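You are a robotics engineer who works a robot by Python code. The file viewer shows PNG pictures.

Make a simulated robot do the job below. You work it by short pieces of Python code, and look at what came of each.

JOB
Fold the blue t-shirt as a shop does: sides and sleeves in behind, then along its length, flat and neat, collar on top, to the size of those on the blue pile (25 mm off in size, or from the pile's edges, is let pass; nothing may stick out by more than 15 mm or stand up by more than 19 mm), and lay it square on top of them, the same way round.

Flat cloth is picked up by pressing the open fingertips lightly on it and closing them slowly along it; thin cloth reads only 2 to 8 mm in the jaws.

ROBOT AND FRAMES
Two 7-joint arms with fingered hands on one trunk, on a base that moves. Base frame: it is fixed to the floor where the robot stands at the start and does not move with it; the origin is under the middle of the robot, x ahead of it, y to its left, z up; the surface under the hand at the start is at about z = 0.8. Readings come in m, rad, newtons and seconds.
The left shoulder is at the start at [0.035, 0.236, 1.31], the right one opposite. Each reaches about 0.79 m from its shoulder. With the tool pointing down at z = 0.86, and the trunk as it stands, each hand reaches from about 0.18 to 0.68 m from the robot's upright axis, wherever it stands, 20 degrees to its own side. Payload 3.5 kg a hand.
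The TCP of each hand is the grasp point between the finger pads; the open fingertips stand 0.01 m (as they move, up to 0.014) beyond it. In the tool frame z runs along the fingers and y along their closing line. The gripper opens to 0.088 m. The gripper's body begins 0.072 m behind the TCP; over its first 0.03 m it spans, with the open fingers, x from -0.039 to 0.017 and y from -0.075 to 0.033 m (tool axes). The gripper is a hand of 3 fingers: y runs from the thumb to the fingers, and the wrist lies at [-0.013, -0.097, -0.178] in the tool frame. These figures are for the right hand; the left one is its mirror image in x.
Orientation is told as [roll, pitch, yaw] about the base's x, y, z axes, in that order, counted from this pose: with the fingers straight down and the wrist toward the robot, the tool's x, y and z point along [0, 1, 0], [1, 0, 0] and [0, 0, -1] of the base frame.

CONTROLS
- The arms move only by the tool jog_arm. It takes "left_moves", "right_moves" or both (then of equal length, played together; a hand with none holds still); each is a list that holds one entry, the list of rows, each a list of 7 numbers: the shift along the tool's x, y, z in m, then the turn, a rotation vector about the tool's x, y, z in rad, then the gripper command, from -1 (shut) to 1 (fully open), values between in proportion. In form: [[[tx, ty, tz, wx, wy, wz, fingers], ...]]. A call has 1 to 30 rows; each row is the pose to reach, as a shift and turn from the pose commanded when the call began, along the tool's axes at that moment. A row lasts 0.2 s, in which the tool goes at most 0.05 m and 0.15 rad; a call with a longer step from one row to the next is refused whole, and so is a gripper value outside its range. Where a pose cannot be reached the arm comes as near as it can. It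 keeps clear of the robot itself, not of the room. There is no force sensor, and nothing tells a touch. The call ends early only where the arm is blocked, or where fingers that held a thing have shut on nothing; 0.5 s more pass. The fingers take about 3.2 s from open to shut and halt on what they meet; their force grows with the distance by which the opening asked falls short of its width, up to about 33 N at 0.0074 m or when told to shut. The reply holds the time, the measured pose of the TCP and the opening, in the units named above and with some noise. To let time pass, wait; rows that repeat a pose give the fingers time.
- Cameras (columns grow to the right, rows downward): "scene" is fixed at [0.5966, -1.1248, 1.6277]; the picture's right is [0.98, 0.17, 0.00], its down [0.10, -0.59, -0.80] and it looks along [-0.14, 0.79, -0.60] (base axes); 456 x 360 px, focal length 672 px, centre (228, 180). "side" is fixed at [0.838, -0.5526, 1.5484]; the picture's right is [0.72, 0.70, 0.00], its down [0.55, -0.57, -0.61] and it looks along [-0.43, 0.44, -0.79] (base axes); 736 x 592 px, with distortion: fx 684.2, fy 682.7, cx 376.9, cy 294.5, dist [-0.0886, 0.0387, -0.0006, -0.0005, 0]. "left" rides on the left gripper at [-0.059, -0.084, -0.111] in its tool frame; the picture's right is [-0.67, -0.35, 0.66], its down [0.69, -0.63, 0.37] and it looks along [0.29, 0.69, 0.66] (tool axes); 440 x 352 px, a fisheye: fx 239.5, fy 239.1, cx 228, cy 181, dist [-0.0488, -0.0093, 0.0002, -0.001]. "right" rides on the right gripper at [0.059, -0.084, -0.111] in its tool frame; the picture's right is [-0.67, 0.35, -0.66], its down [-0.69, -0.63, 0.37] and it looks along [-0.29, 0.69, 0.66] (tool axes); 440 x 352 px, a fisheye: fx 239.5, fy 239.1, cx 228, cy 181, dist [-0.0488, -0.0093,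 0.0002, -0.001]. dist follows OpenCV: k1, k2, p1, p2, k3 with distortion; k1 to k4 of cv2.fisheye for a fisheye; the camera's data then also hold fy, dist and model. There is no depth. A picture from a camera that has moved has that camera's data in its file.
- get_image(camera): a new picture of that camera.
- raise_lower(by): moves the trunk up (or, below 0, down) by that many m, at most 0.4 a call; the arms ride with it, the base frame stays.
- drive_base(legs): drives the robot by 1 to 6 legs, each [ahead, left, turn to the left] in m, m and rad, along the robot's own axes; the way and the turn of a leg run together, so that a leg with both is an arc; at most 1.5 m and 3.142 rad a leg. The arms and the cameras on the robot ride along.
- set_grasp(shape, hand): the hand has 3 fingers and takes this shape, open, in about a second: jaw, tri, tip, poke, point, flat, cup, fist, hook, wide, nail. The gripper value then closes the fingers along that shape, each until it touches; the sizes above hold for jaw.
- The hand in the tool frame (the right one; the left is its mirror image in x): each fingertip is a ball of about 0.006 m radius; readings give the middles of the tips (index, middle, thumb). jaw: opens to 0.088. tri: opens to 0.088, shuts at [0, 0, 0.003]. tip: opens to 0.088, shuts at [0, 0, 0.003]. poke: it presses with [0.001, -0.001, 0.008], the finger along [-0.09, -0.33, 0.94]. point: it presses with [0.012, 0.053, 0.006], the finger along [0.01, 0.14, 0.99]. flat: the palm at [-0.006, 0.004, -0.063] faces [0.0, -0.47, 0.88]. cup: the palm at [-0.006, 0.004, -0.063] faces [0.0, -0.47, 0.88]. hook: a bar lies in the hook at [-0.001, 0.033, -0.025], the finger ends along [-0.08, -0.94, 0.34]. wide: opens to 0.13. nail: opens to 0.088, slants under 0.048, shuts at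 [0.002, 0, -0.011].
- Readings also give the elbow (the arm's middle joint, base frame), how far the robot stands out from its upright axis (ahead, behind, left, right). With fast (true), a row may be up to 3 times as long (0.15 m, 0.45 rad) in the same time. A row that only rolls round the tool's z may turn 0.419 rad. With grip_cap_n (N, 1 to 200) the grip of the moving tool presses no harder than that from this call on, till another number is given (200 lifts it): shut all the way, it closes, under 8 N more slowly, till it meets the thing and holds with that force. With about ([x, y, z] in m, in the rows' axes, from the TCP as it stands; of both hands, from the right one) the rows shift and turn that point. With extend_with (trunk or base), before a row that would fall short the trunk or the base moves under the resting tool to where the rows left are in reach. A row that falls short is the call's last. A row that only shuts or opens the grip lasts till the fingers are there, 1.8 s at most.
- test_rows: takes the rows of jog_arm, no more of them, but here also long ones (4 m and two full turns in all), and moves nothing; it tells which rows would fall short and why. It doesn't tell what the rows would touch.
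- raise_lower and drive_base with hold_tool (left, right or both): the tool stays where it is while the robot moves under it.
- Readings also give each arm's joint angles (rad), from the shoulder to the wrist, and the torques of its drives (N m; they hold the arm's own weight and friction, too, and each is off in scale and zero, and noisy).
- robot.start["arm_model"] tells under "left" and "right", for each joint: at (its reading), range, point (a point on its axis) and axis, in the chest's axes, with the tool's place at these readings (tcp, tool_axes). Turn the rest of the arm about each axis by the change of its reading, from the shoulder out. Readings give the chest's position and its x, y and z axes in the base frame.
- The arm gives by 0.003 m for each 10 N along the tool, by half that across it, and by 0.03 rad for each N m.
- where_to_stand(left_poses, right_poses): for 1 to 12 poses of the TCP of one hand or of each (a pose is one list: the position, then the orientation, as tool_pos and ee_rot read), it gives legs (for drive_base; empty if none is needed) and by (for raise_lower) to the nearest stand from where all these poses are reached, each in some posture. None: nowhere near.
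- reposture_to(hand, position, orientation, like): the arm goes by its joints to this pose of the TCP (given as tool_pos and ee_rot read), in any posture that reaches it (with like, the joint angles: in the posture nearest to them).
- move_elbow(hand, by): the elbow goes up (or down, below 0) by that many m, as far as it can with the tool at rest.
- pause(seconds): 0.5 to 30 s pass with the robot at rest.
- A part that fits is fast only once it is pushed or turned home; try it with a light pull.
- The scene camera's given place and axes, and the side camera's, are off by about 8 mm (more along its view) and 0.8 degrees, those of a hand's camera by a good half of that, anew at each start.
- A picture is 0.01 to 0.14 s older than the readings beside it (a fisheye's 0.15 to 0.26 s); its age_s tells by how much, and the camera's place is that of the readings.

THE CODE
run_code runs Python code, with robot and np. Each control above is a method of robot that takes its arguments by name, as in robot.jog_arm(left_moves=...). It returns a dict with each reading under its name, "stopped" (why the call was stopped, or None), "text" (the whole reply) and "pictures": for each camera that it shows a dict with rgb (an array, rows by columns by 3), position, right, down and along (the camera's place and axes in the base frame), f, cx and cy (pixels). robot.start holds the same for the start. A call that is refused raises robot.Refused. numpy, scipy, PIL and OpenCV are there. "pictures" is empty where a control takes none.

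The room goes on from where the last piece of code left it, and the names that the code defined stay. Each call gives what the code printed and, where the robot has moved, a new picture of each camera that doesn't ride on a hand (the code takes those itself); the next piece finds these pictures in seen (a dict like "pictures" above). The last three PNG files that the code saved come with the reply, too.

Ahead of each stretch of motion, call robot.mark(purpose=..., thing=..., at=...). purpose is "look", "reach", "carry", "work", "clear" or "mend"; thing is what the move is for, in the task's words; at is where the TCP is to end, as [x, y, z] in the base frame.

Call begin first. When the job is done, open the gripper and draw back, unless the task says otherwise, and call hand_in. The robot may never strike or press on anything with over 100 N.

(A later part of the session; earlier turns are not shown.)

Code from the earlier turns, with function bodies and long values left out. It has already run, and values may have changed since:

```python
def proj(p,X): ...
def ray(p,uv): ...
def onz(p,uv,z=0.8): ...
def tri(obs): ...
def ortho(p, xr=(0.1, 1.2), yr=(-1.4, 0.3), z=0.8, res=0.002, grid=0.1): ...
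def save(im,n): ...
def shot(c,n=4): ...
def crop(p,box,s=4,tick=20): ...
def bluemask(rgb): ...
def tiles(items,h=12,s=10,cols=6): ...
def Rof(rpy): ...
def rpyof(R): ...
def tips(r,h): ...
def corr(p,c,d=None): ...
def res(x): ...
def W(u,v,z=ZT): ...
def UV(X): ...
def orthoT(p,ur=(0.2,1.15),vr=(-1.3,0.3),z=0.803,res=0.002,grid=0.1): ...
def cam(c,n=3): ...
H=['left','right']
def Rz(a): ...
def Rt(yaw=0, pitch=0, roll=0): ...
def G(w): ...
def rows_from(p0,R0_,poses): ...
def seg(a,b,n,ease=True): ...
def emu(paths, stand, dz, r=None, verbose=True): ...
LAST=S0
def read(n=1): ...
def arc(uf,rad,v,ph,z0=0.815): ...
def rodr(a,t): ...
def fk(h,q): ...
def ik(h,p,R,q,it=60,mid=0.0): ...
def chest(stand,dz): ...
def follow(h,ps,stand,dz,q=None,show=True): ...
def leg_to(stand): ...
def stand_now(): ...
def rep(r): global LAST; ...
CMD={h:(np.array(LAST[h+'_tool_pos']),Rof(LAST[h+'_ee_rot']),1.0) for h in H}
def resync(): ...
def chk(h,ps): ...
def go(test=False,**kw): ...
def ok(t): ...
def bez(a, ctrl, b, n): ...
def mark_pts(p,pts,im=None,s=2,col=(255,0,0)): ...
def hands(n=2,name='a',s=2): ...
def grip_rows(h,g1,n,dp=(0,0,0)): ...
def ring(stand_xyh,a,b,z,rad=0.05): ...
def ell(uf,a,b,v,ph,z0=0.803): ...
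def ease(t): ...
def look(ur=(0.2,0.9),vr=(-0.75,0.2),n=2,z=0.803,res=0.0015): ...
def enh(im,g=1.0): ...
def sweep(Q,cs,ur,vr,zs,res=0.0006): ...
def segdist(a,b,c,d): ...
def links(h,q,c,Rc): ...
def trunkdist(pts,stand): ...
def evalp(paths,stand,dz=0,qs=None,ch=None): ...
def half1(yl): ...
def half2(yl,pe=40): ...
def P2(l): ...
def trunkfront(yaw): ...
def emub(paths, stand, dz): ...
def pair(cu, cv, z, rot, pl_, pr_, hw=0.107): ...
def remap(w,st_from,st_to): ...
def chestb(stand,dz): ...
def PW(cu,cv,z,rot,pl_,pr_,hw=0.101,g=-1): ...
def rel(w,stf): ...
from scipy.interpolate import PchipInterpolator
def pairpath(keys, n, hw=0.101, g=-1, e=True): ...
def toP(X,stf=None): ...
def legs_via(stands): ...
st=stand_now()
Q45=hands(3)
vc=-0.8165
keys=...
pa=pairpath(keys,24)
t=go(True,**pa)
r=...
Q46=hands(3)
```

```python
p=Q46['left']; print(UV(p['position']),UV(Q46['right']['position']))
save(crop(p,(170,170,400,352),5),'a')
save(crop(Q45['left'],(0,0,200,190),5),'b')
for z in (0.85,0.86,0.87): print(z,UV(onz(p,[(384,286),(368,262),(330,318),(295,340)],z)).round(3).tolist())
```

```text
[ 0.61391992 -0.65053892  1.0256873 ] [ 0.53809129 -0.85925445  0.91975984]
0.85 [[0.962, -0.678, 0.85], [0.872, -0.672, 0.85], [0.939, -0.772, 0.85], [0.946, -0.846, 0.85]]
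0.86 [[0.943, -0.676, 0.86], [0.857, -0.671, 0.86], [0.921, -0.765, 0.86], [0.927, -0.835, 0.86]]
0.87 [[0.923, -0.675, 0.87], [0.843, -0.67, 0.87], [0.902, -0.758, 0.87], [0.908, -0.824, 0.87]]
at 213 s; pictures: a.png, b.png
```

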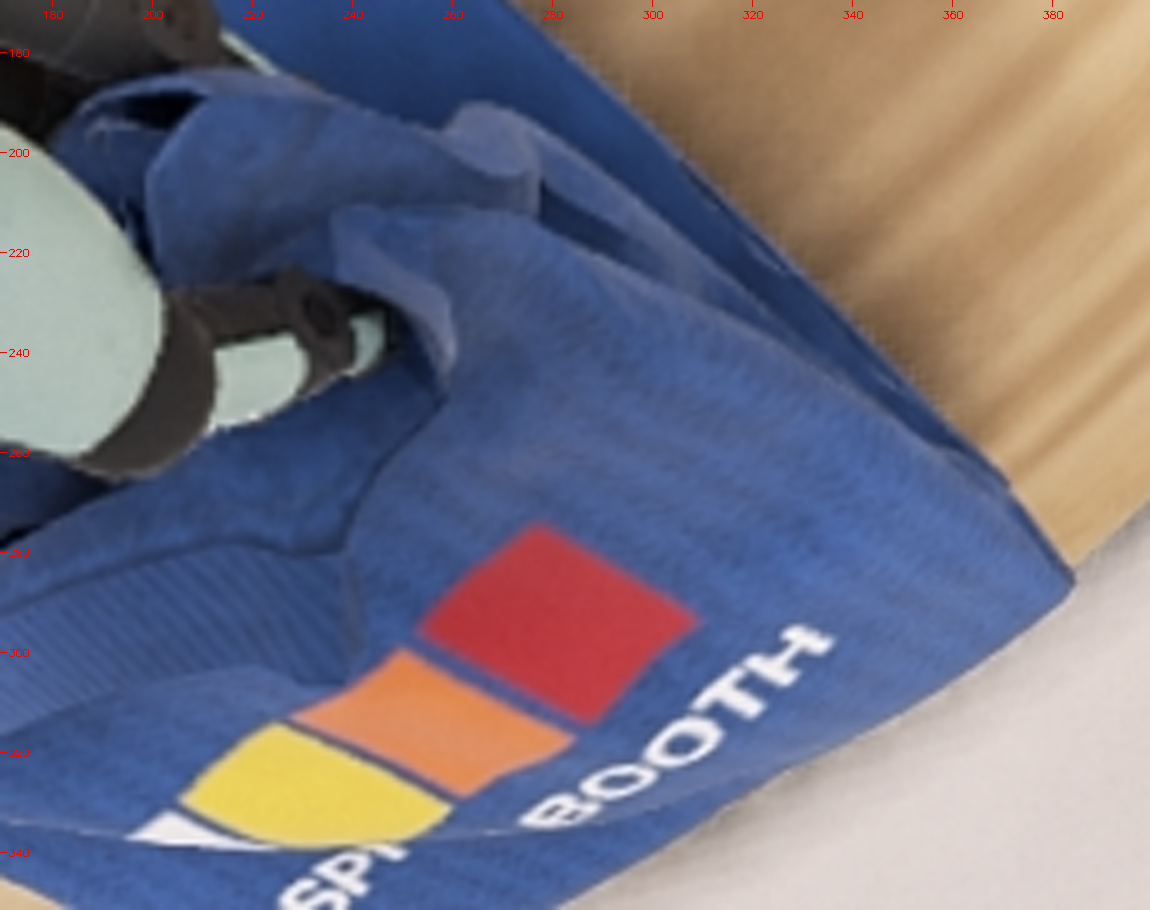

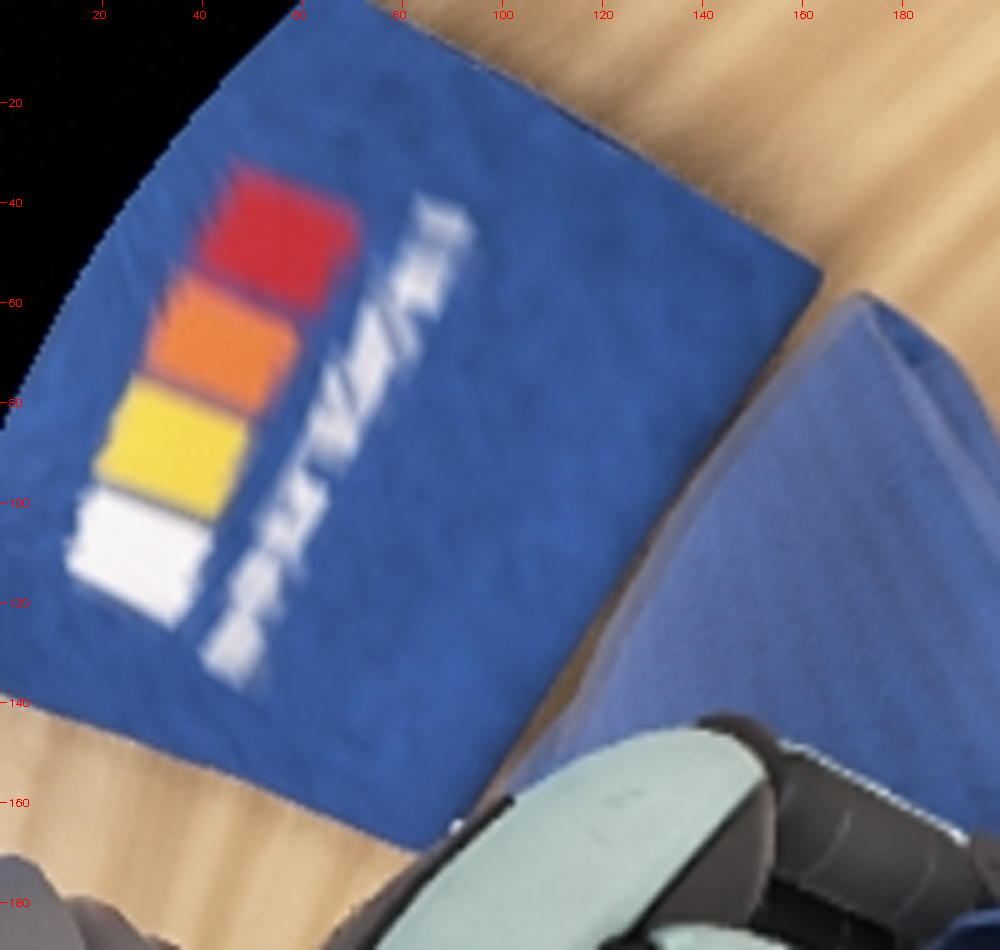

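```python
keys=[(0.675,vc,0.90,-90,63,-45),(0.66,vc,0.882,-90,60,-45),(0.647,vc,0.868,-90,57,-45)]
pa=pairpath(keys,7)
t=go(True,**pa)
if ok(t):
    r=go(**pa)
Q47=hands(3)
save(np.hstack([orthoT(Q47[c],(0.45,1.05),(-1.1,-0.55),0.855,0.001) for c in H]),'b')
save(crop(Q47['left'],(170,150,400,352),5),'c')
```

```text
{'left': (np.float64(0.0076), 0.019), 'right': (np.float64(0.0076), 0)} every row is in reach
t 214.9 stopped None stand [ 0.0812 -0.8233 -0.4838] chest [-0.027, -0.8334, 1.0666] out [0.59, 0.25, 0.43, 0.45]
  left uvz [ 0.648  -0.7158  0.8666] rpy [   0.4   57.  -179.8] w 0.0046 q [ 1.3   0.76 -0.88  1.91  1.73 -2.13 -1.16] elb [ 0.45 -0.47  0.98]
  right uvz [ 0.6467 -0.9182  0.8675] rpy [ -0.2 -44.9   0.2] w 0.0087 q [ 0.97  0.74 -1.02  2.15  0.13 -1.74  1.92] elb [ 0.38 -1.21  0.9 ]
   left meas-cmd mm [ 1.  -0.3 -1.4] rot 0.004 tips [[0.6468, -0.7042, 0.8592], [0.6451, -0.7249, 0.8568], [0.6543, -0.7121, 0.8721]]
   right meas-cmd mm [-0.3 -0.7 -0.5] rot 0.003 tips [[0.6565, -0.9127, 0.8723], [0.6595, -0.9277, 0.8743], [0.6437, -0.923, 0.8645]]
at 215 s; pictures: scene, side, a.png, b.png, c.png
```

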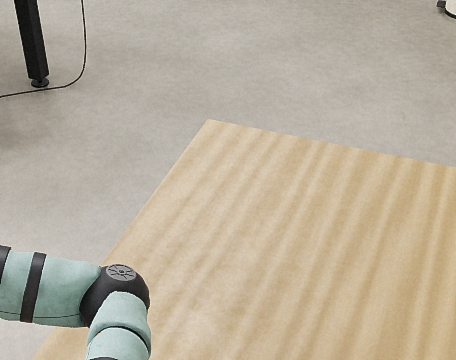

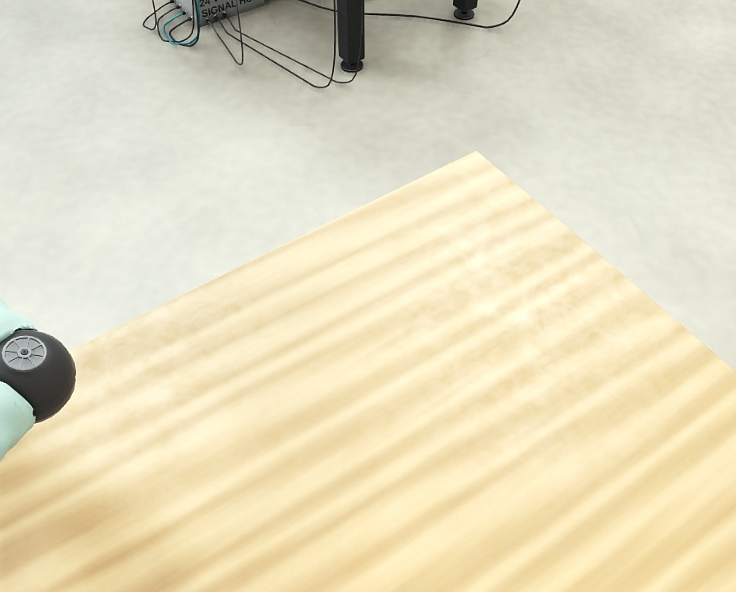

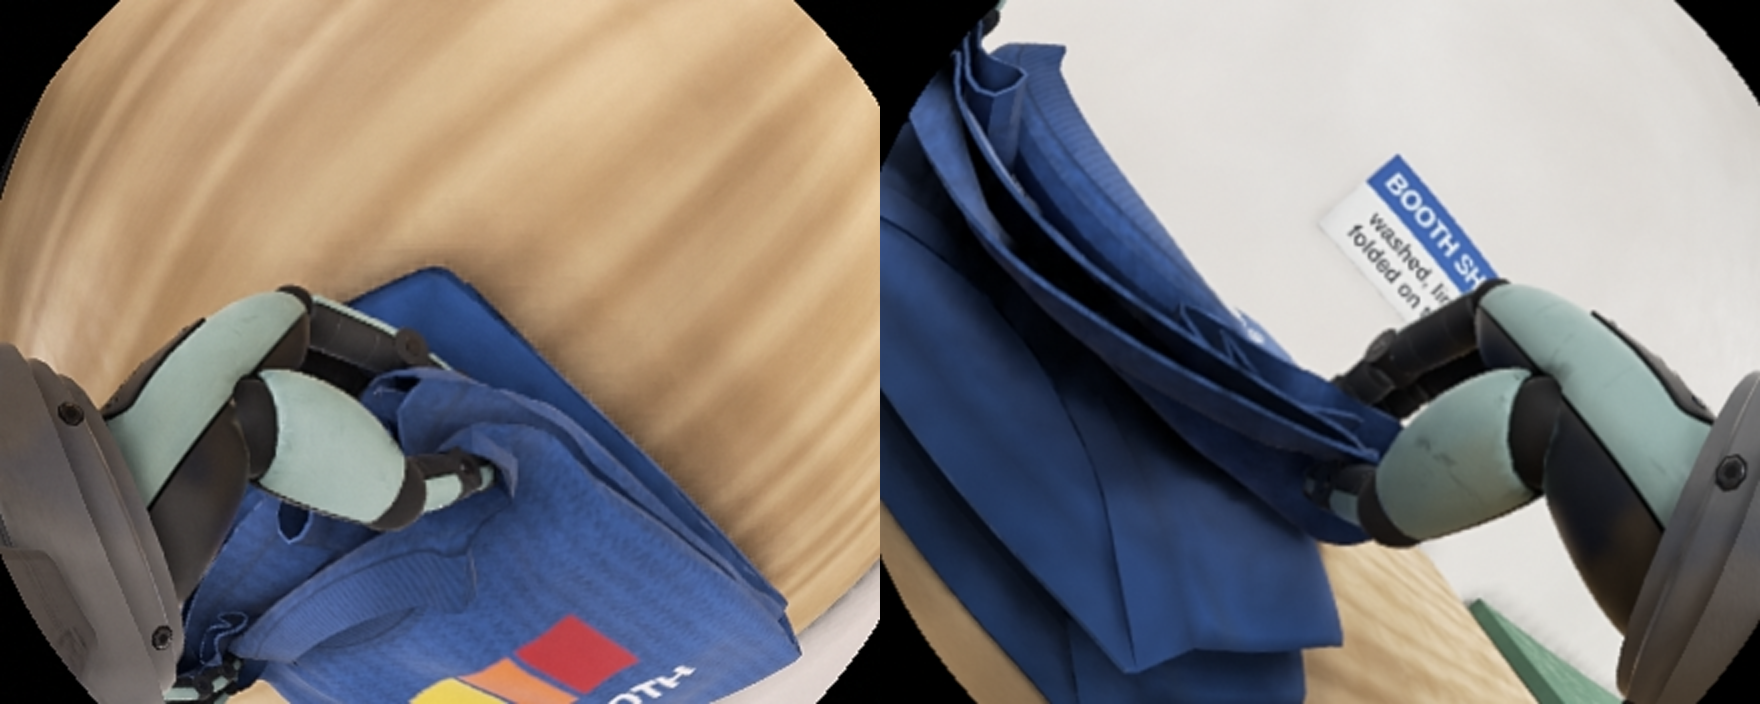

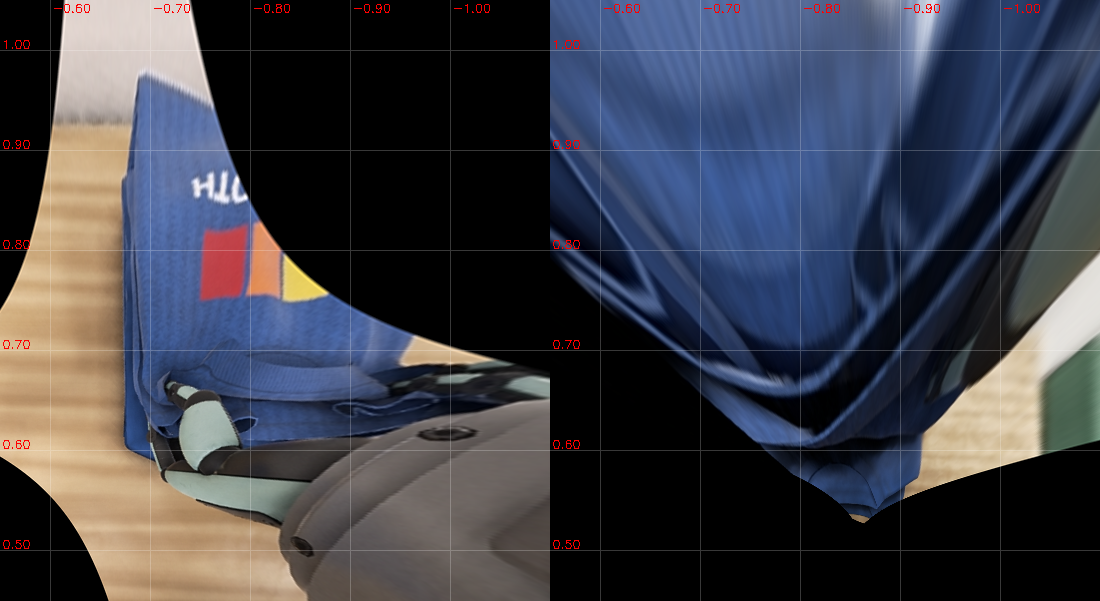

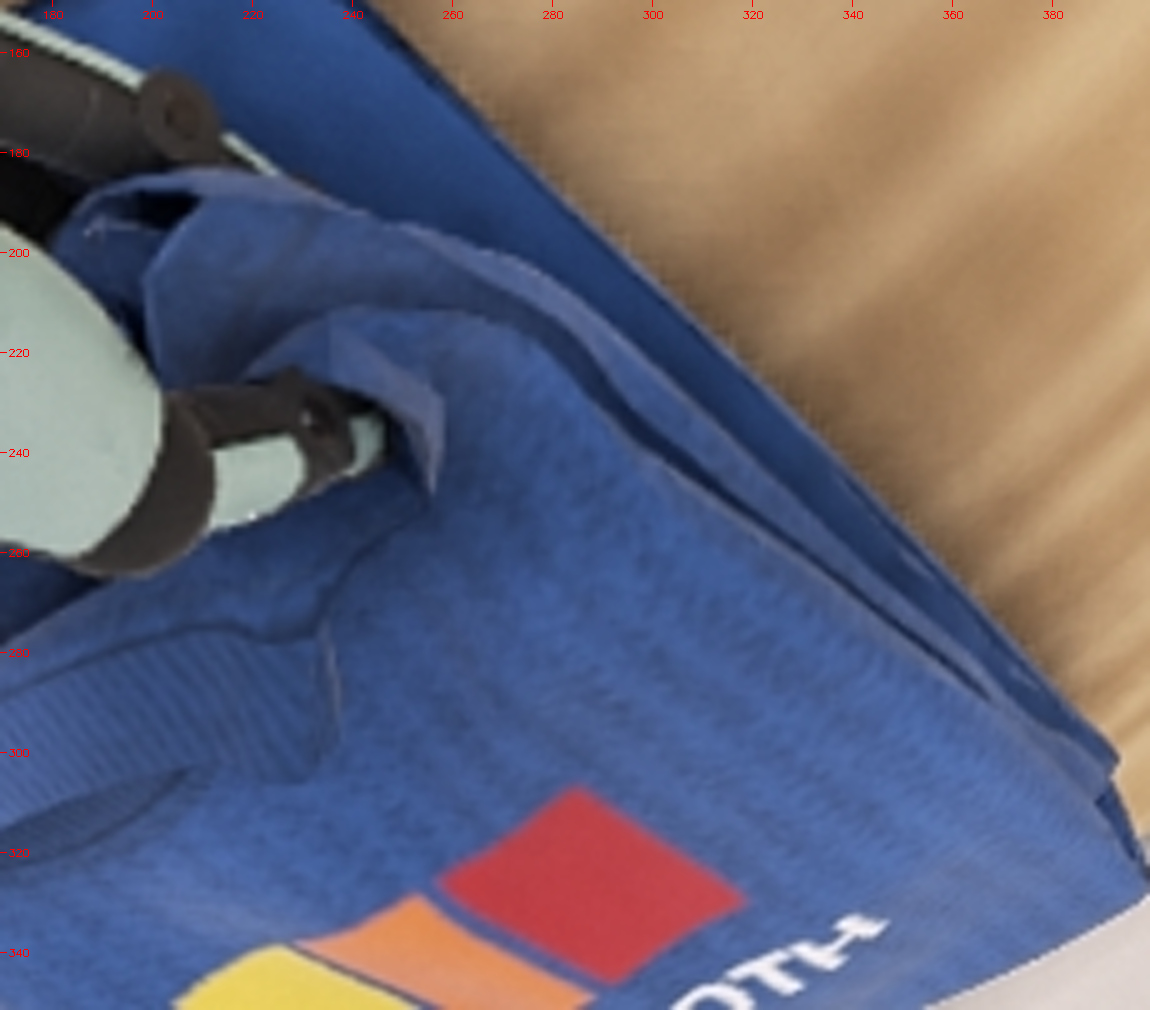

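```python
p6,p7=Q46['left'],Q47['left']
print(UV(p7['position']))
for nm,a,b in [('far corner',(384,286),(400,327)),('pile far corner',(371,268),(393,302)),('H',(336,297),(347,333)),('red1',(309,294),(319,330)),('red0',(277,274),(285,307))]:
    X,e=tri([(p6,a),(p7,b)]); print(nm,UV(X).round(4),e)
print(UV(onz(p7,[(393,302)],0.833)).round(3),UV(onz(p7,[(393,302)],0.825)).round(3))
# depth of the red bar from its known size (pile: measured on z=0.833)
pr=onz(Q45['left'],[(47,32),(72,43),(63,64),(38,51)],0.833); print(UV(pr).round(3),[round(np.linalg.norm(pr[i]-pr[(i+1)%4]),4) for i in range(4)])
for z in (0.855,0.865,0.875):
    q=onz(p7,[(285,307),(319,330),(292,346),(257,326)],z); print(z,UV(q).round(3).tolist(),[round(np.linalg.norm(q[i]-q[(i+1)%4]),4) for i in range(4)],UV(onz(p7,[(400,327)],z)).round(3))
save(enh(crop(Q47['right'],(0,0,260,352),3)),'a')
```

```text
[ 0.60013765 -0.65061053  0.99960577]
far corner [ 0.8689 -0.6743  0.896 ] [array([-3. ,  1.5]), array([ 3. , -1.5])]
pile far corner [ 0.9323 -0.6778  0.8223] [array([ 0.1, -0.1]), array([-0.1,  0.1])]
H [ 0.9118 -0.7485  0.834 ] [array([-4.5,  0.7]), array([ 4.5, -0.7])]
red1 [ 0.8705 -0.7708  0.8269] [array([-5.3,  0.2]), array([ 5.4, -0.1])]
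red0 [ 0.8124 -0.7803  0.8065] [array([-7.1, -1.7]), array([7.2, 2. ])]
[[ 0.912 -0.676  0.833]] [[ 0.927 -0.677  0.825]]
[[ 0.719 -0.738  0.833]
 [ 0.775 -0.735  0.833]
 [ 0.782 -0.771  0.833]
 [ 0.723 -0.771  0.833]] [np.float64(0.0559), np.float64(0.0367), np.float64(0.0587), np.float64(0.0334)]
0.855 [[0.751, -0.75, 0.855], [0.82, -0.755, 0.855], [0.824, -0.796, 0.855], [0.755, -0.79, 0.855]] [np.float64(0.0694), np.float64(0.0414), np.float64(0.0693), np.float64(0.0398)] [[ 0.972 -0.689  0.855]]
0.865 [[0.74, -0.743, 0.865], [0.805, -0.748, 0.865], [0.808, -0.786, 0.865], [0.744, -0.78, 0.865]] [np.float64(0.0646), np.float64(0.0385), np.float64(0.0645), np.float64(0.037)] [[ 0.946 -0.686  0.865]]
0.875 [[0.73, -0.736, 0.875], [0.79, -0.74, 0.875], [0.793, -0.776, 0.875], [0.734, -0.77, 0.875]] [np.float64(0.0598), np.float64(0.0357), np.float64(0.0597), np.float64(0.0343)] [[ 0.92  -0.683  0.875]]
at 215 s; pictures: a.png
```

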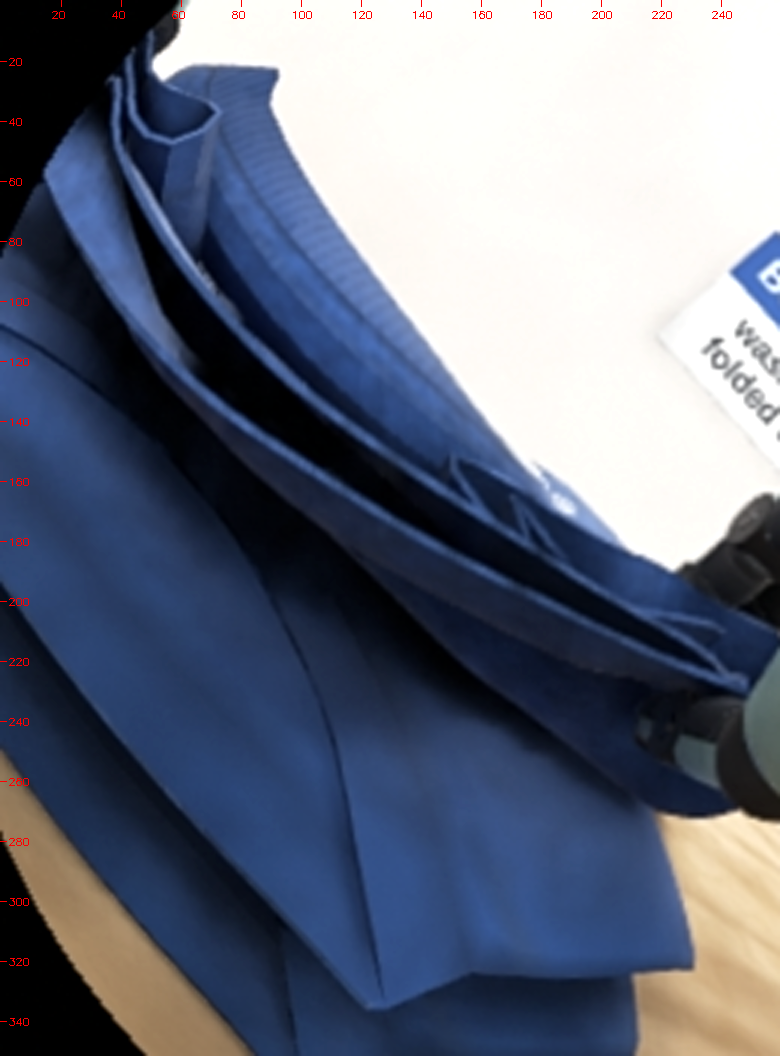

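```python
a=PW(0.639,vc,0.865,-90,56,-45)
p1={h:seg(CMD[h],a[h],3) for h in H}
t=go(True,**p1)
r=go(**p1)
robot.mark(purpose="clear",thing="folded blue t-shirt on the pile",at=[float(x) for x in W(0.55,-0.917,0.872)])
b=PW(0.638,vc,0.866,-90,56,-45,g=G(0.032))
c=PW(0.555,vc,0.868,-90,52,-42,g=G(0.036))
pa={h:seg(CMD[h],b[h],6,False)+[b[h]]+seg(b[h],c[h],10) for h in H}
t=go(True,**pa)
if ok(t): r=go(**pa)
Q48=hands(3)
save(np.hstack([orthoT(Q48[c],(0.45,1.05),(-1.1,-0.55),0.86,0.001) for c in H]),'b')
```

```text
{'left': (np.float64(0.0035), 0.007), 'right': (np.float64(0.0035), 0.0)} every row is in reach
t 216.1 stopped None stand [ 0.0812 -0.8233 -0.4838] chest [-0.0269, -0.8336, 1.0666] out [0.58, 0.25, 0.43, 0.45]
  left uvz [ 0.6395 -0.7156  0.8637] rpy [   0.3   55.8 -179.9] w 0.0046 q [ 1.31  0.78 -0.89  1.93  1.75 -2.14 -1.14] elb [ 0.45 -0.46  0.98]
  right uvz [ 0.639  -0.9182  0.8639] rpy [ -0.3 -44.9   0.2] w 0.0087 q [ 0.95  0.73 -1.03  2.17  0.12 -1.76  1.93] elb [ 0.38 -1.21  0.89]
   left meas-cmd mm [ 0.5 -0.1 -1.3] rot 0.005 tips [[0.6382, -0.7039, 0.8564], [0.6364, -0.7246, 0.854], [0.646, -0.7119, 0.8691]]
   right meas-cmd mm [-0.  -0.7 -1.1] rot 0.004 tips [[0.6487, -0.9127, 0.8687], [0.6517, -0.9277, 0.8707], [0.6359, -0.9229, 0.8609]]
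{'left': (np.float64(0.0103), 0.009), 'right': (np.float64(0.0103), 0.006)} every row is in reach
t 222.1 stopped stopped in row 17 (right hand): the arm was blocked; the commanded pose is now the measured one stand [ 0.0811 -0.8232 -0.4838] chest [-0.0281, -0.8331, 1.0675] out [0.52, 0.25, 0.45, 0.45]
  left uvz [ 0.5689 -0.715   0.8681] rpy [-1.000e-01  5.260e+01 -1.799e+02] w 0.0354 q [ 1.35  0.85 -0.97  2.16  1.92 -2.19 -0.88] elb [ 0.45 -0.45  1.  ]
  right uvz [ 0.5705 -0.9202  0.8707] rpy [ -0.3 -42.8   0.3] w 0.0348 q [ 0.86  0.72 -1.05  2.39  0.18 -2.01  1.96] elb [ 0.36 -1.21  0.88]
   left meas-cmd mm [13.9  0.5  0.1] rot 0.011 tips [[0.5568, -0.7098, 0.8465], [0.5568, -0.7245, 0.8465], [0.5865, -0.7154, 0.886]]
   right meas-cmd mm [15.5 -2.7  2.7] rot 0.015 tips [[0.59, -0.9156, 0.8843], [0.5907, -0.9301, 0.8853], [0.554, -0.9198, 0.8527]]
time: 222.1
left_tool_pos: [0.4272, -0.8077, 0.8681]
left_ee_rot: [-0.002, 0.918, 2.957]
left_gripper_width: 0.0354
left_shape: jaw
left_fingertips: [[-0.0052, 0.0245, 0.0035], [0.0095, 0.0245, 0.0035], [0.0004, -0.0249, 0.0031]]
left_joint angles: [1.347, 0.852, -0.972, 2.161, 1.916, -2.187, -0.883]
left_joint torques: [13.04, 3.34, 4.21, -0.08, -0.29, 0.15, -0.21]
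left_elbow: [0.356, -0.523, 1.003]
right_tool_pos: [0.3909, -1.0097, 0.8707]
right_ee_rot: [-0.005, -0.747, -0.18]
right_gripper_width: 0.0348
right_shape: jaw
right_fingertips: [[0.0046, 0.0236, 0.0033], [-0.0099, 0.0247, 0.003], [0.0006, -0.0243, 0.002]]
right_joint angles: [0.862, 0.721, -1.049, 2.389, 0.182, -2.011, 1.958]
right_joint torques: [8.32, 2.09, 4.2, 2.97, -0.45, -0.19, 0.06]
right_elbow: [0.129, -1.258, 0.875]
left joints allow a turn about the tool's z of: [3.491, -2.793]
right joints allow a turn about the tool's z of: [1.222, -2.269]
trunk travel left (down, up): [-0.15, 0.304]
robot x, y, heading: [-0.0722, -0.824, -0.194]
stands out: [0.52, 0.25, 0.45, 0.45]
chest position: [-0.0281, -0.8331, 1.0675]
chest axes: [[0.9506, -0.1911, -0.2447], [0.197, 0.9804, -0.0002], [0.2399, -0.048, 0.9696]]
stopped in row 17 (right hand): the arm was blocked; the commanded pose is now the measured one
at 222 s; pictures: scene, side, a.png, b.png
```

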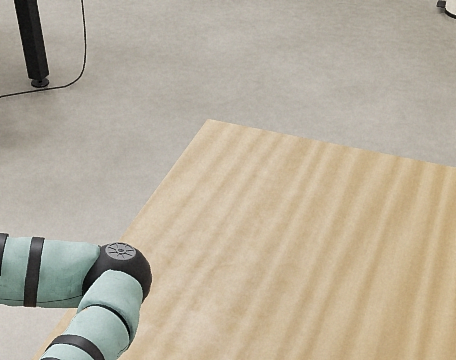

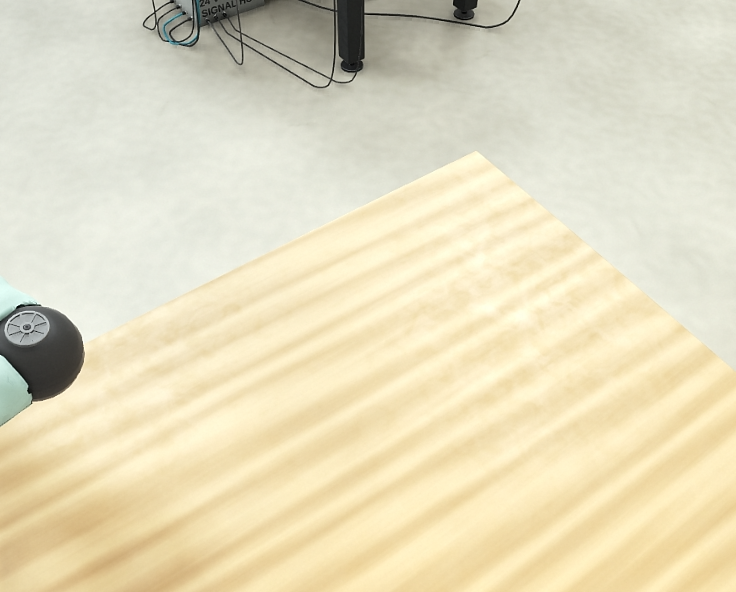

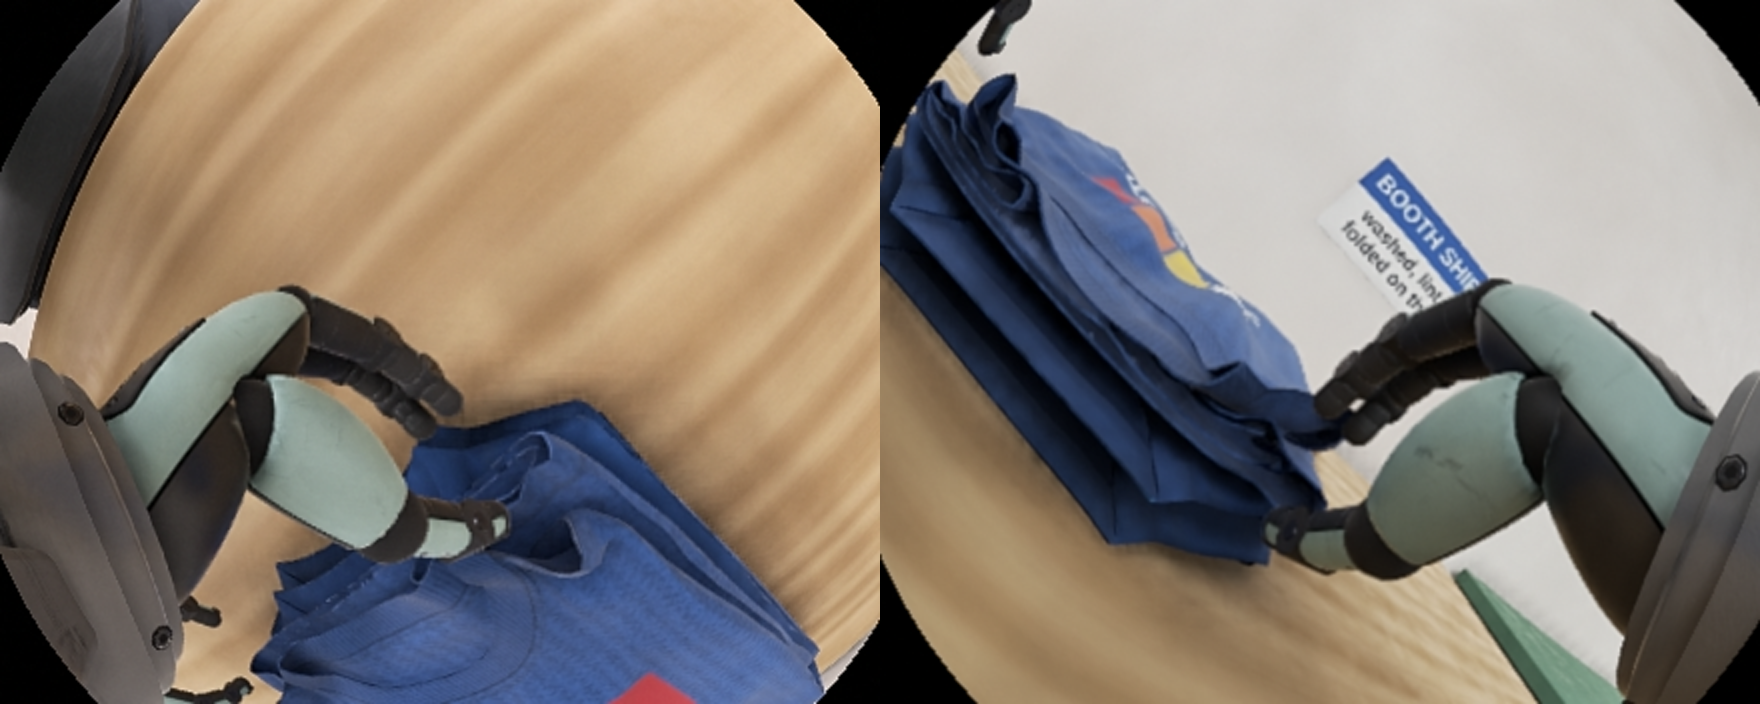

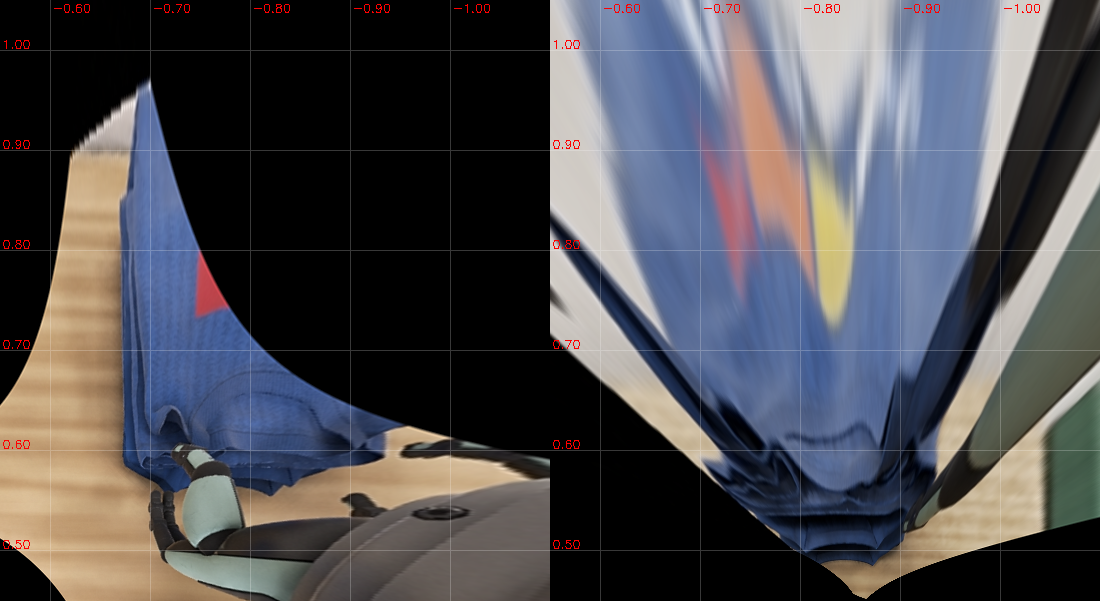

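```python
resync()
save(enh(crop(Q48['left'],(110,180,420,352),4)),'a')
save(enh(crop(Q48['right'],(0,20,250,300),4)),'b')
print(UV(Q48['left']['position']),UV(Q48['right']['position']))
```

```text
[ 0.53089241 -0.65030911  1.00470883] [ 0.43478527 -0.86115655  0.89720944]
at 222 s; pictures: a.png, b.png
```

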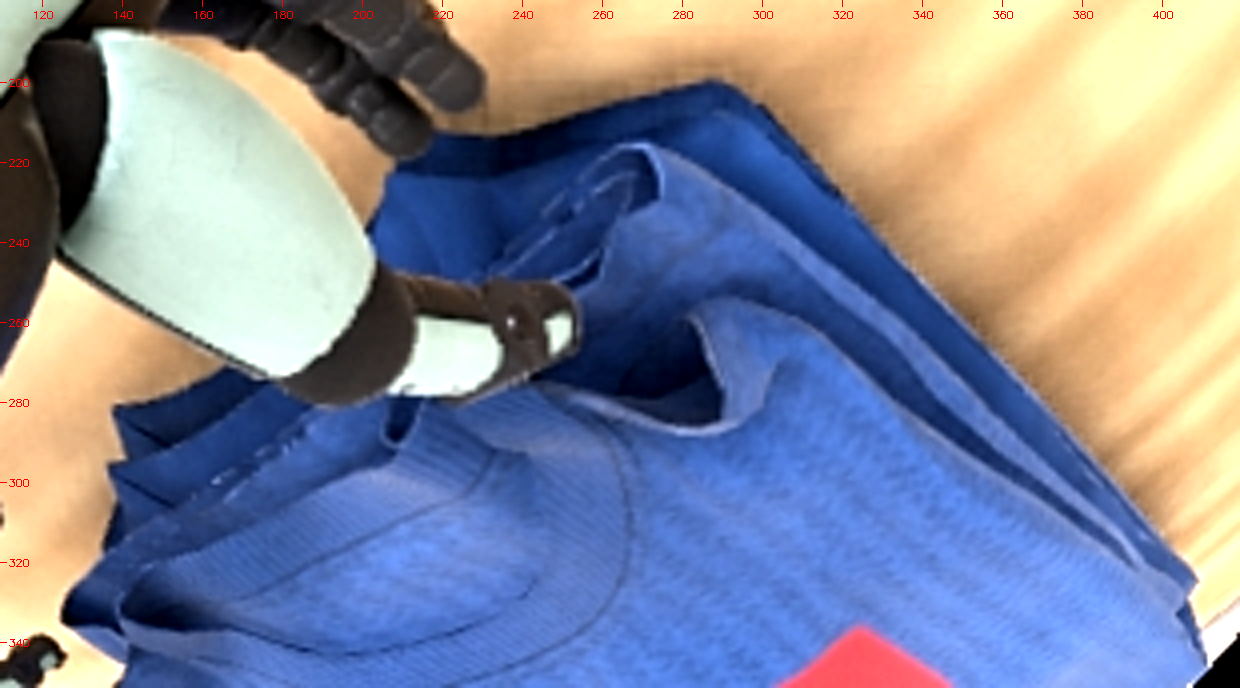

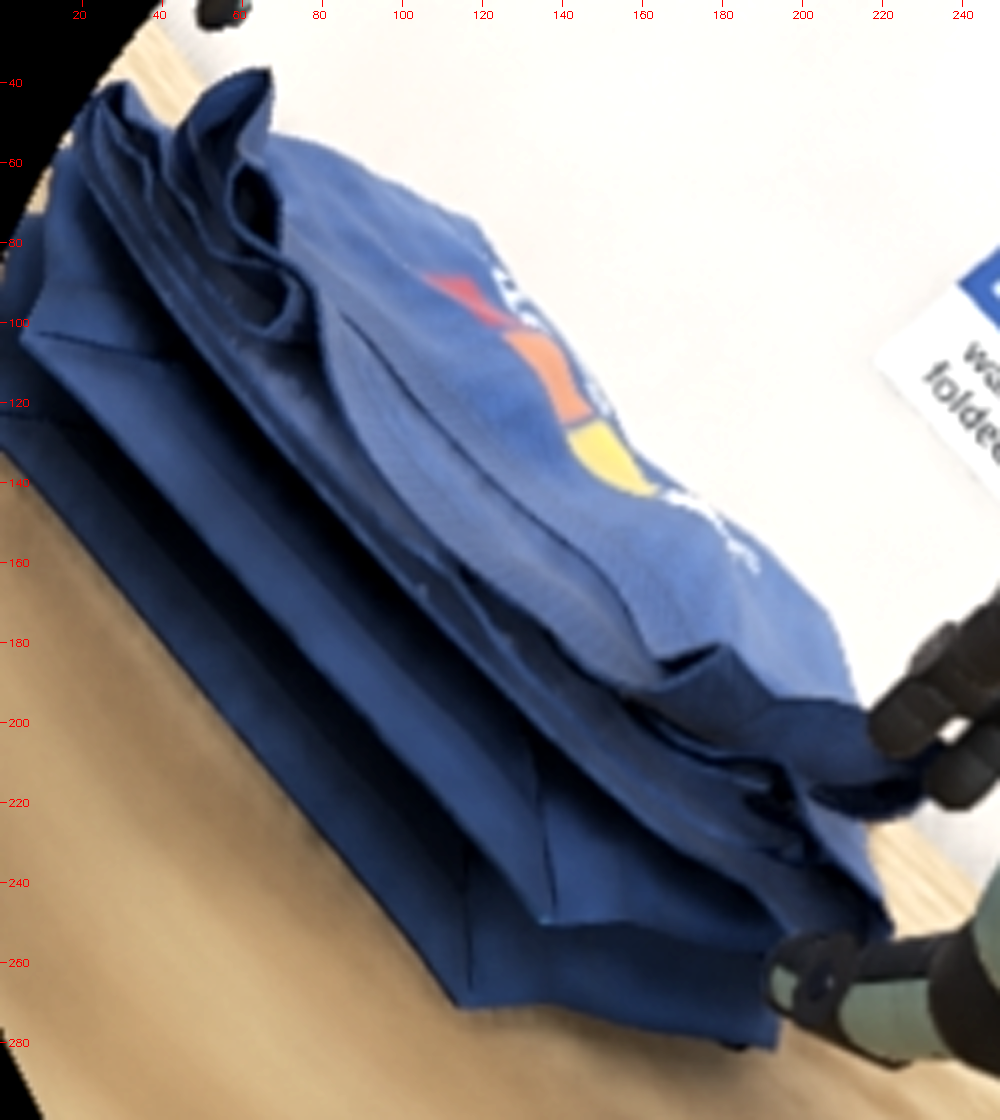

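```python
L,R=Q48['left'],Q48['right']
for nm,a,b in [('red corner',(325,336),(106,88)),('curl top',(290,286),(66,37)),('curl top2',(283,258),(50,44)),('curl3',(300,272),(66,37)),('hem L corner',(270,216),(29,40)),('pile collar tip R top',(137,296),(135,250)),('pile collar tip R low',(138,281),(115,270)),('collar R tip',(140,330),(179,181)),('hem R',(125,334),(221,252)),('loop',(208,291),(64,104))]:
    X,e=tri([(L,a),(R,b)]); print(nm,UV(X).round(4),e)
# silhouette of the top in the right camera, at assumed depths
for px in [(78,54),(100,66),(117,75),(140,108),(158,133),(180,147),(205,171),(213,195)]:
    d=ray(R,px)[0]; o=UV(R['position']); dd=UV(R['position']+d)-o
    print(px,[ (o+dd*(u-o[0])/dd[0]).round(3).tolist() for u in (0.75,0.9)])
```

```text
red corner [ 0.7337 -0.7455  0.8626] [array([-0.3,  1.6]), array([-1.3,  0.3])]
curl top [ 0.6257 -0.711   0.8807] [array([ 0.1, -1.7]), array([ 1.1, -0.1])]
curl top2 [ 0.6145 -0.7065  0.8652] [array([-0. ,  1.2]), array([-0.8,  0. ])]
curl3 [ 0.6282 -0.704   0.8771] [array([-0.3,  5.3]), array([-3.4,  0.2])]
hem L corner [ 0.589  -0.6947  0.8559] [array([0.4, 4.7]), array([-2.7, -0.2])]
pile collar tip R top [ 0.5733 -0.8919  0.8203] [array([ 0., -0.]), array([ 0., -0.])]
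pile collar tip R low [ 0.5641 -0.8893  0.8016] [array([-0.1,  0.6]), array([-1.2,  0.3])]
collar R tip [ 0.5938 -0.8829  0.8697] [array([-0.8,  1.4]), array([-2.9,  0.8])]
hem R [ 0.5949 -0.9451  0.853 ] [array([-0.2,  0.3]), array([-0.7,  0.2])]
loop [ 0.6031 -0.7796  0.8494] [array([ 0.4, -4. ]), array([ 4.3, -0.8])]
(78, 54) [[0.75, -0.659, 0.865], [0.9, -0.563, 0.85]]
(100, 66) [[0.75, -0.707, 0.877], [0.9, -0.634, 0.867]]
(117, 75) [[0.75, -0.739, 0.885], [0.9, -0.68, 0.88]]
(140, 108) [[0.75, -0.799, 0.877], [0.9, -0.769, 0.867]]
(158, 133) [[0.75, -0.841, 0.871], [0.9, -0.831, 0.859]]
(180, 147) [[0.75, -0.875, 0.879], [0.9, -0.881, 0.871]]
(205, 171) [[0.75, -0.921, 0.881], [0.9, -0.95, 0.873]]
(213, 195) [[0.75, -0.953, 0.865], [0.9, -0.997, 0.85]]
at 222 s; pictures: none, as the robot has not moved
```

```python
def elb(paths):
    c,Rc=np.array(LAST['chest position']),np.array(LAST['chest axes']).T; out={}
    for h,ps in paths.items():
        q=np.array(LAST[h+'_joint angles']); E=[];Qs=[];er=0
        for p,R_,_ in ps:
            q,e=ik(h,Rc.T@(p-c),Rc.T@R_,q,40); E.append(UV(links(h,q,c,Rc)[1])); Qs.append(q); er=max(er,e)
        E=np.array(E); Qs=np.array(Qs); out[h]=q
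        print(h,'err',round(er*1000),'elbow z',E[::max(1,len(E)//8),2].round(3),'end',E[-1].round(2),'q4',Qs[:,3].min().round(2),Qs[:,3].max().round(2),'q',q.round(2))
    return out
def path1(h,keys,n,e=True):
    # keys: (u,v,z,yaw,pitch,width)
    K=np.array(keys,float); d=np.diff(K,axis=0)
    L=np.maximum(np.linalg.norm(d[:,:3],axis=1),0.3*np.radians(np.hypot(d[:,3],d[:,4])))+1e-4
    s=np.r_[0,np.cumsum(L)]; f=PchipInterpolator(s/s[-1],K); out=[]
    for i in range(1,n+1):
        t=i/n
        if e: t=min(1,0.7*t+0.3*(3*t*t-2*t**3))
        k=f(t); out.append((W(*k[:3]),Rt(k[3],k[4]),G(k[5])))
    return out
l0,r0=UV(CMD['left'][0]),UV(CMD['right'][0])
pa={'left':path1('left',[(*l0,-180,52.6,0.035),(0.57,-0.705,0.92,-160,42,0.03),(0.61,-0.69,0.96,-85,15,0.015),(0.665,-0.705,0.95,0,8,0.004)],28),
    'right':path1('right',[(*r0,0,-42.8,0.035),(0.578,-0.922,0.915,0,-32,0.03),(0.62,-0.925,0.955,0,-12,0.015),(0.665,-0.925,0.95,0,8,0.004)],28)}
t=go(True,**pa); elb(pa)
print(evalp(pa,stand_now(),ch=(np.array(LAST['chest position']),np.array(LAST['chest axes']).T))[1:])
```

```text
{'left': (np.float64(0.0147), 0.133), 'right': (np.float64(0.0071), 0.036)} every row is in reach
left err 0 elbow z [1.02  1.069 1.09  1.098 1.097 1.099 1.106 1.117 1.129 1.139] end [ 0.45 -0.44  1.14] q4 1.64 2.12 q [ 1.85  1.02 -1.35  1.75  1.79 -1.61  1.68]
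right err 0 elbow z [0.877 0.877 0.875 0.876 0.883 0.893 0.905 0.92  0.934 0.945] end [ 0.46 -1.1   0.94] q4 1.68 2.43 q [ 1.27  0.39 -0.31  1.68  1.68 -2.74  1.88]
(0, 0, np.float64(0.102), np.float64(0.129), np.float64(0.09))
at 222 s; pictures: scene, side
```

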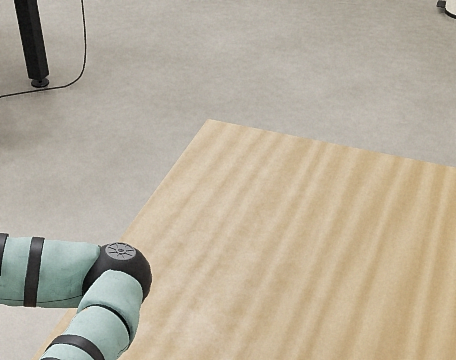

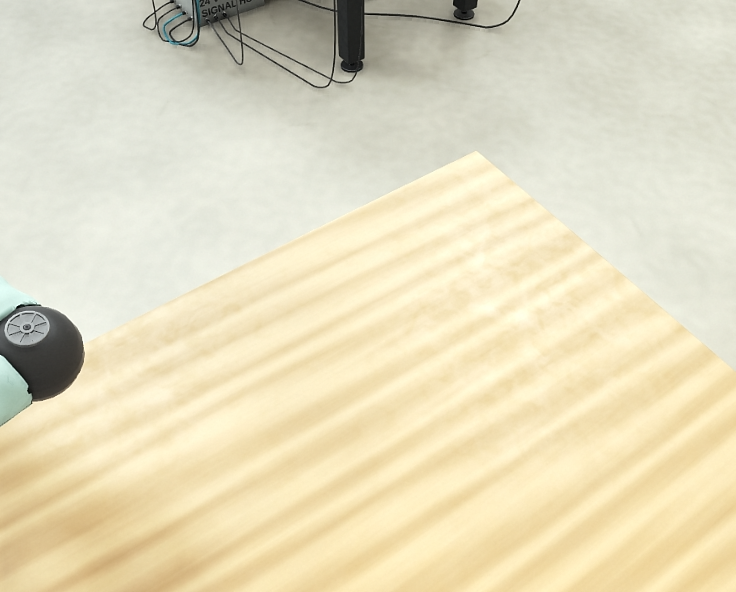

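```python
robot.mark(purpose="mend",thing="right elbow, close over the table",at=[float(x) for x in CMD['right'][0]])
r=robot.move_elbow(hand='right',by=0.10); rep(r); resync()
l0,r0=UV(CMD['left'][0]),UV(CMD['right'][0])
pa={'left':path1('left',[(*l0,-180,52.6,0.035),(0.57,-0.705,0.92,-160,42,0.03),(0.61,-0.69,0.96,-85,15,0.015),(0.665,-0.705,0.95,0,8,0.004)],28),
    'right':path1('right',[(*r0,0,-42.8,0.035),(0.578,-0.922,0.915,0,-32,0.03),(0.62,-0.925,0.955,0,-12,0.015),(0.665,-0.925,0.95,0,8,0.004)],28)}
t=go(True,**pa); elb(pa)
if ok(t) and not r['stopped']:
    robot.mark(purpose="reach",thing="curled shoulder corners of the t-shirt",at=[float(x) for x in W(0.665,-0.705,0.87)])
    r=go(**pa)
Q49=hands(3)
save(np.hstack([orthoT(Q49[c],(0.45,1.05),(-1.1,-0.55),0.86,0.001) for c in H]),'b')
```

```text
t 223.1 stopped None stand [ 0.0812 -0.8233 -0.4838] chest [-0.0274, -0.8332, 1.0671] out [0.52, 0.25, 0.45, 0.45]
  left uvz [ 0.5691 -0.7151  0.8676] rpy [-1.000e-01  5.250e+01 -1.799e+02] w 0.0354 q [ 1.35  0.85 -0.97  2.16  1.92 -2.19 -0.88] elb [ 0.45 -0.45  1.  ]
  right uvz [ 0.5709 -0.9204  0.8705] rpy [ -0.3 -43.    0.3] w 0.0348 q [ 1.27  0.85 -1.45  2.4   0.5  -2.27  2.5 ] elb [ 0.42 -1.21  0.97]
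{'left': (np.float64(0.0149), 0.133), 'right': (np.float64(0.0071), 0.036)} every row is in reach
left err 0 elbow z [1.019 1.069 1.09  1.097 1.097 1.099 1.106 1.117 1.129 1.139] end [ 0.45 -0.44  1.14] q4 1.65 2.12 q [ 1.85  1.02 -1.35  1.75  1.79 -1.61  1.68]
right err 0 elbow z [0.977 0.994 1.014 1.037 1.057 1.068 1.072 1.075 1.076 1.077] end [ 0.46 -1.18  1.08] q4 1.7 2.44 q [ 1.62  0.86 -1.    1.7   1.75 -1.92  1.74]
t 229.2 stopped None stand [ 0.0812 -0.8233 -0.4838] chest [-0.0267, -0.8334, 1.0666] out [0.63, 0.25, 0.45, 0.42]
  left uvz [ 0.6648 -0.7044  0.9501] rpy [-0.   7.6  0.1] w 0.0038 q [ 1.84  1.04 -1.33  1.77  1.78 -1.62  1.69] elb [ 0.44 -0.44  1.14]
  right uvz [ 0.6645 -0.9249  0.9496] rpy [-0.1  8.1 -0.1] w 0.0052 q [ 1.63  0.85 -0.99  1.71  1.76 -1.94  1.76] elb [ 0.46 -1.18  1.08]
   left meas-cmd mm [-0.2  0.6  0.1] rot 0.007 tips [[0.6719, -0.7094, 0.9451], [0.6723, -0.6955, 0.9445], [0.6565, -0.704, 0.9497]]
   right meas-cmd mm [-0.5  0.1 -0.4] rot 0.003 tips [[0.673, -0.9194, 0.9457], [0.672, -0.9342, 0.9466], [0.6556, -0.9252, 0.9487]]
at 229 s; pictures: scene, side, a.png, b.png
```

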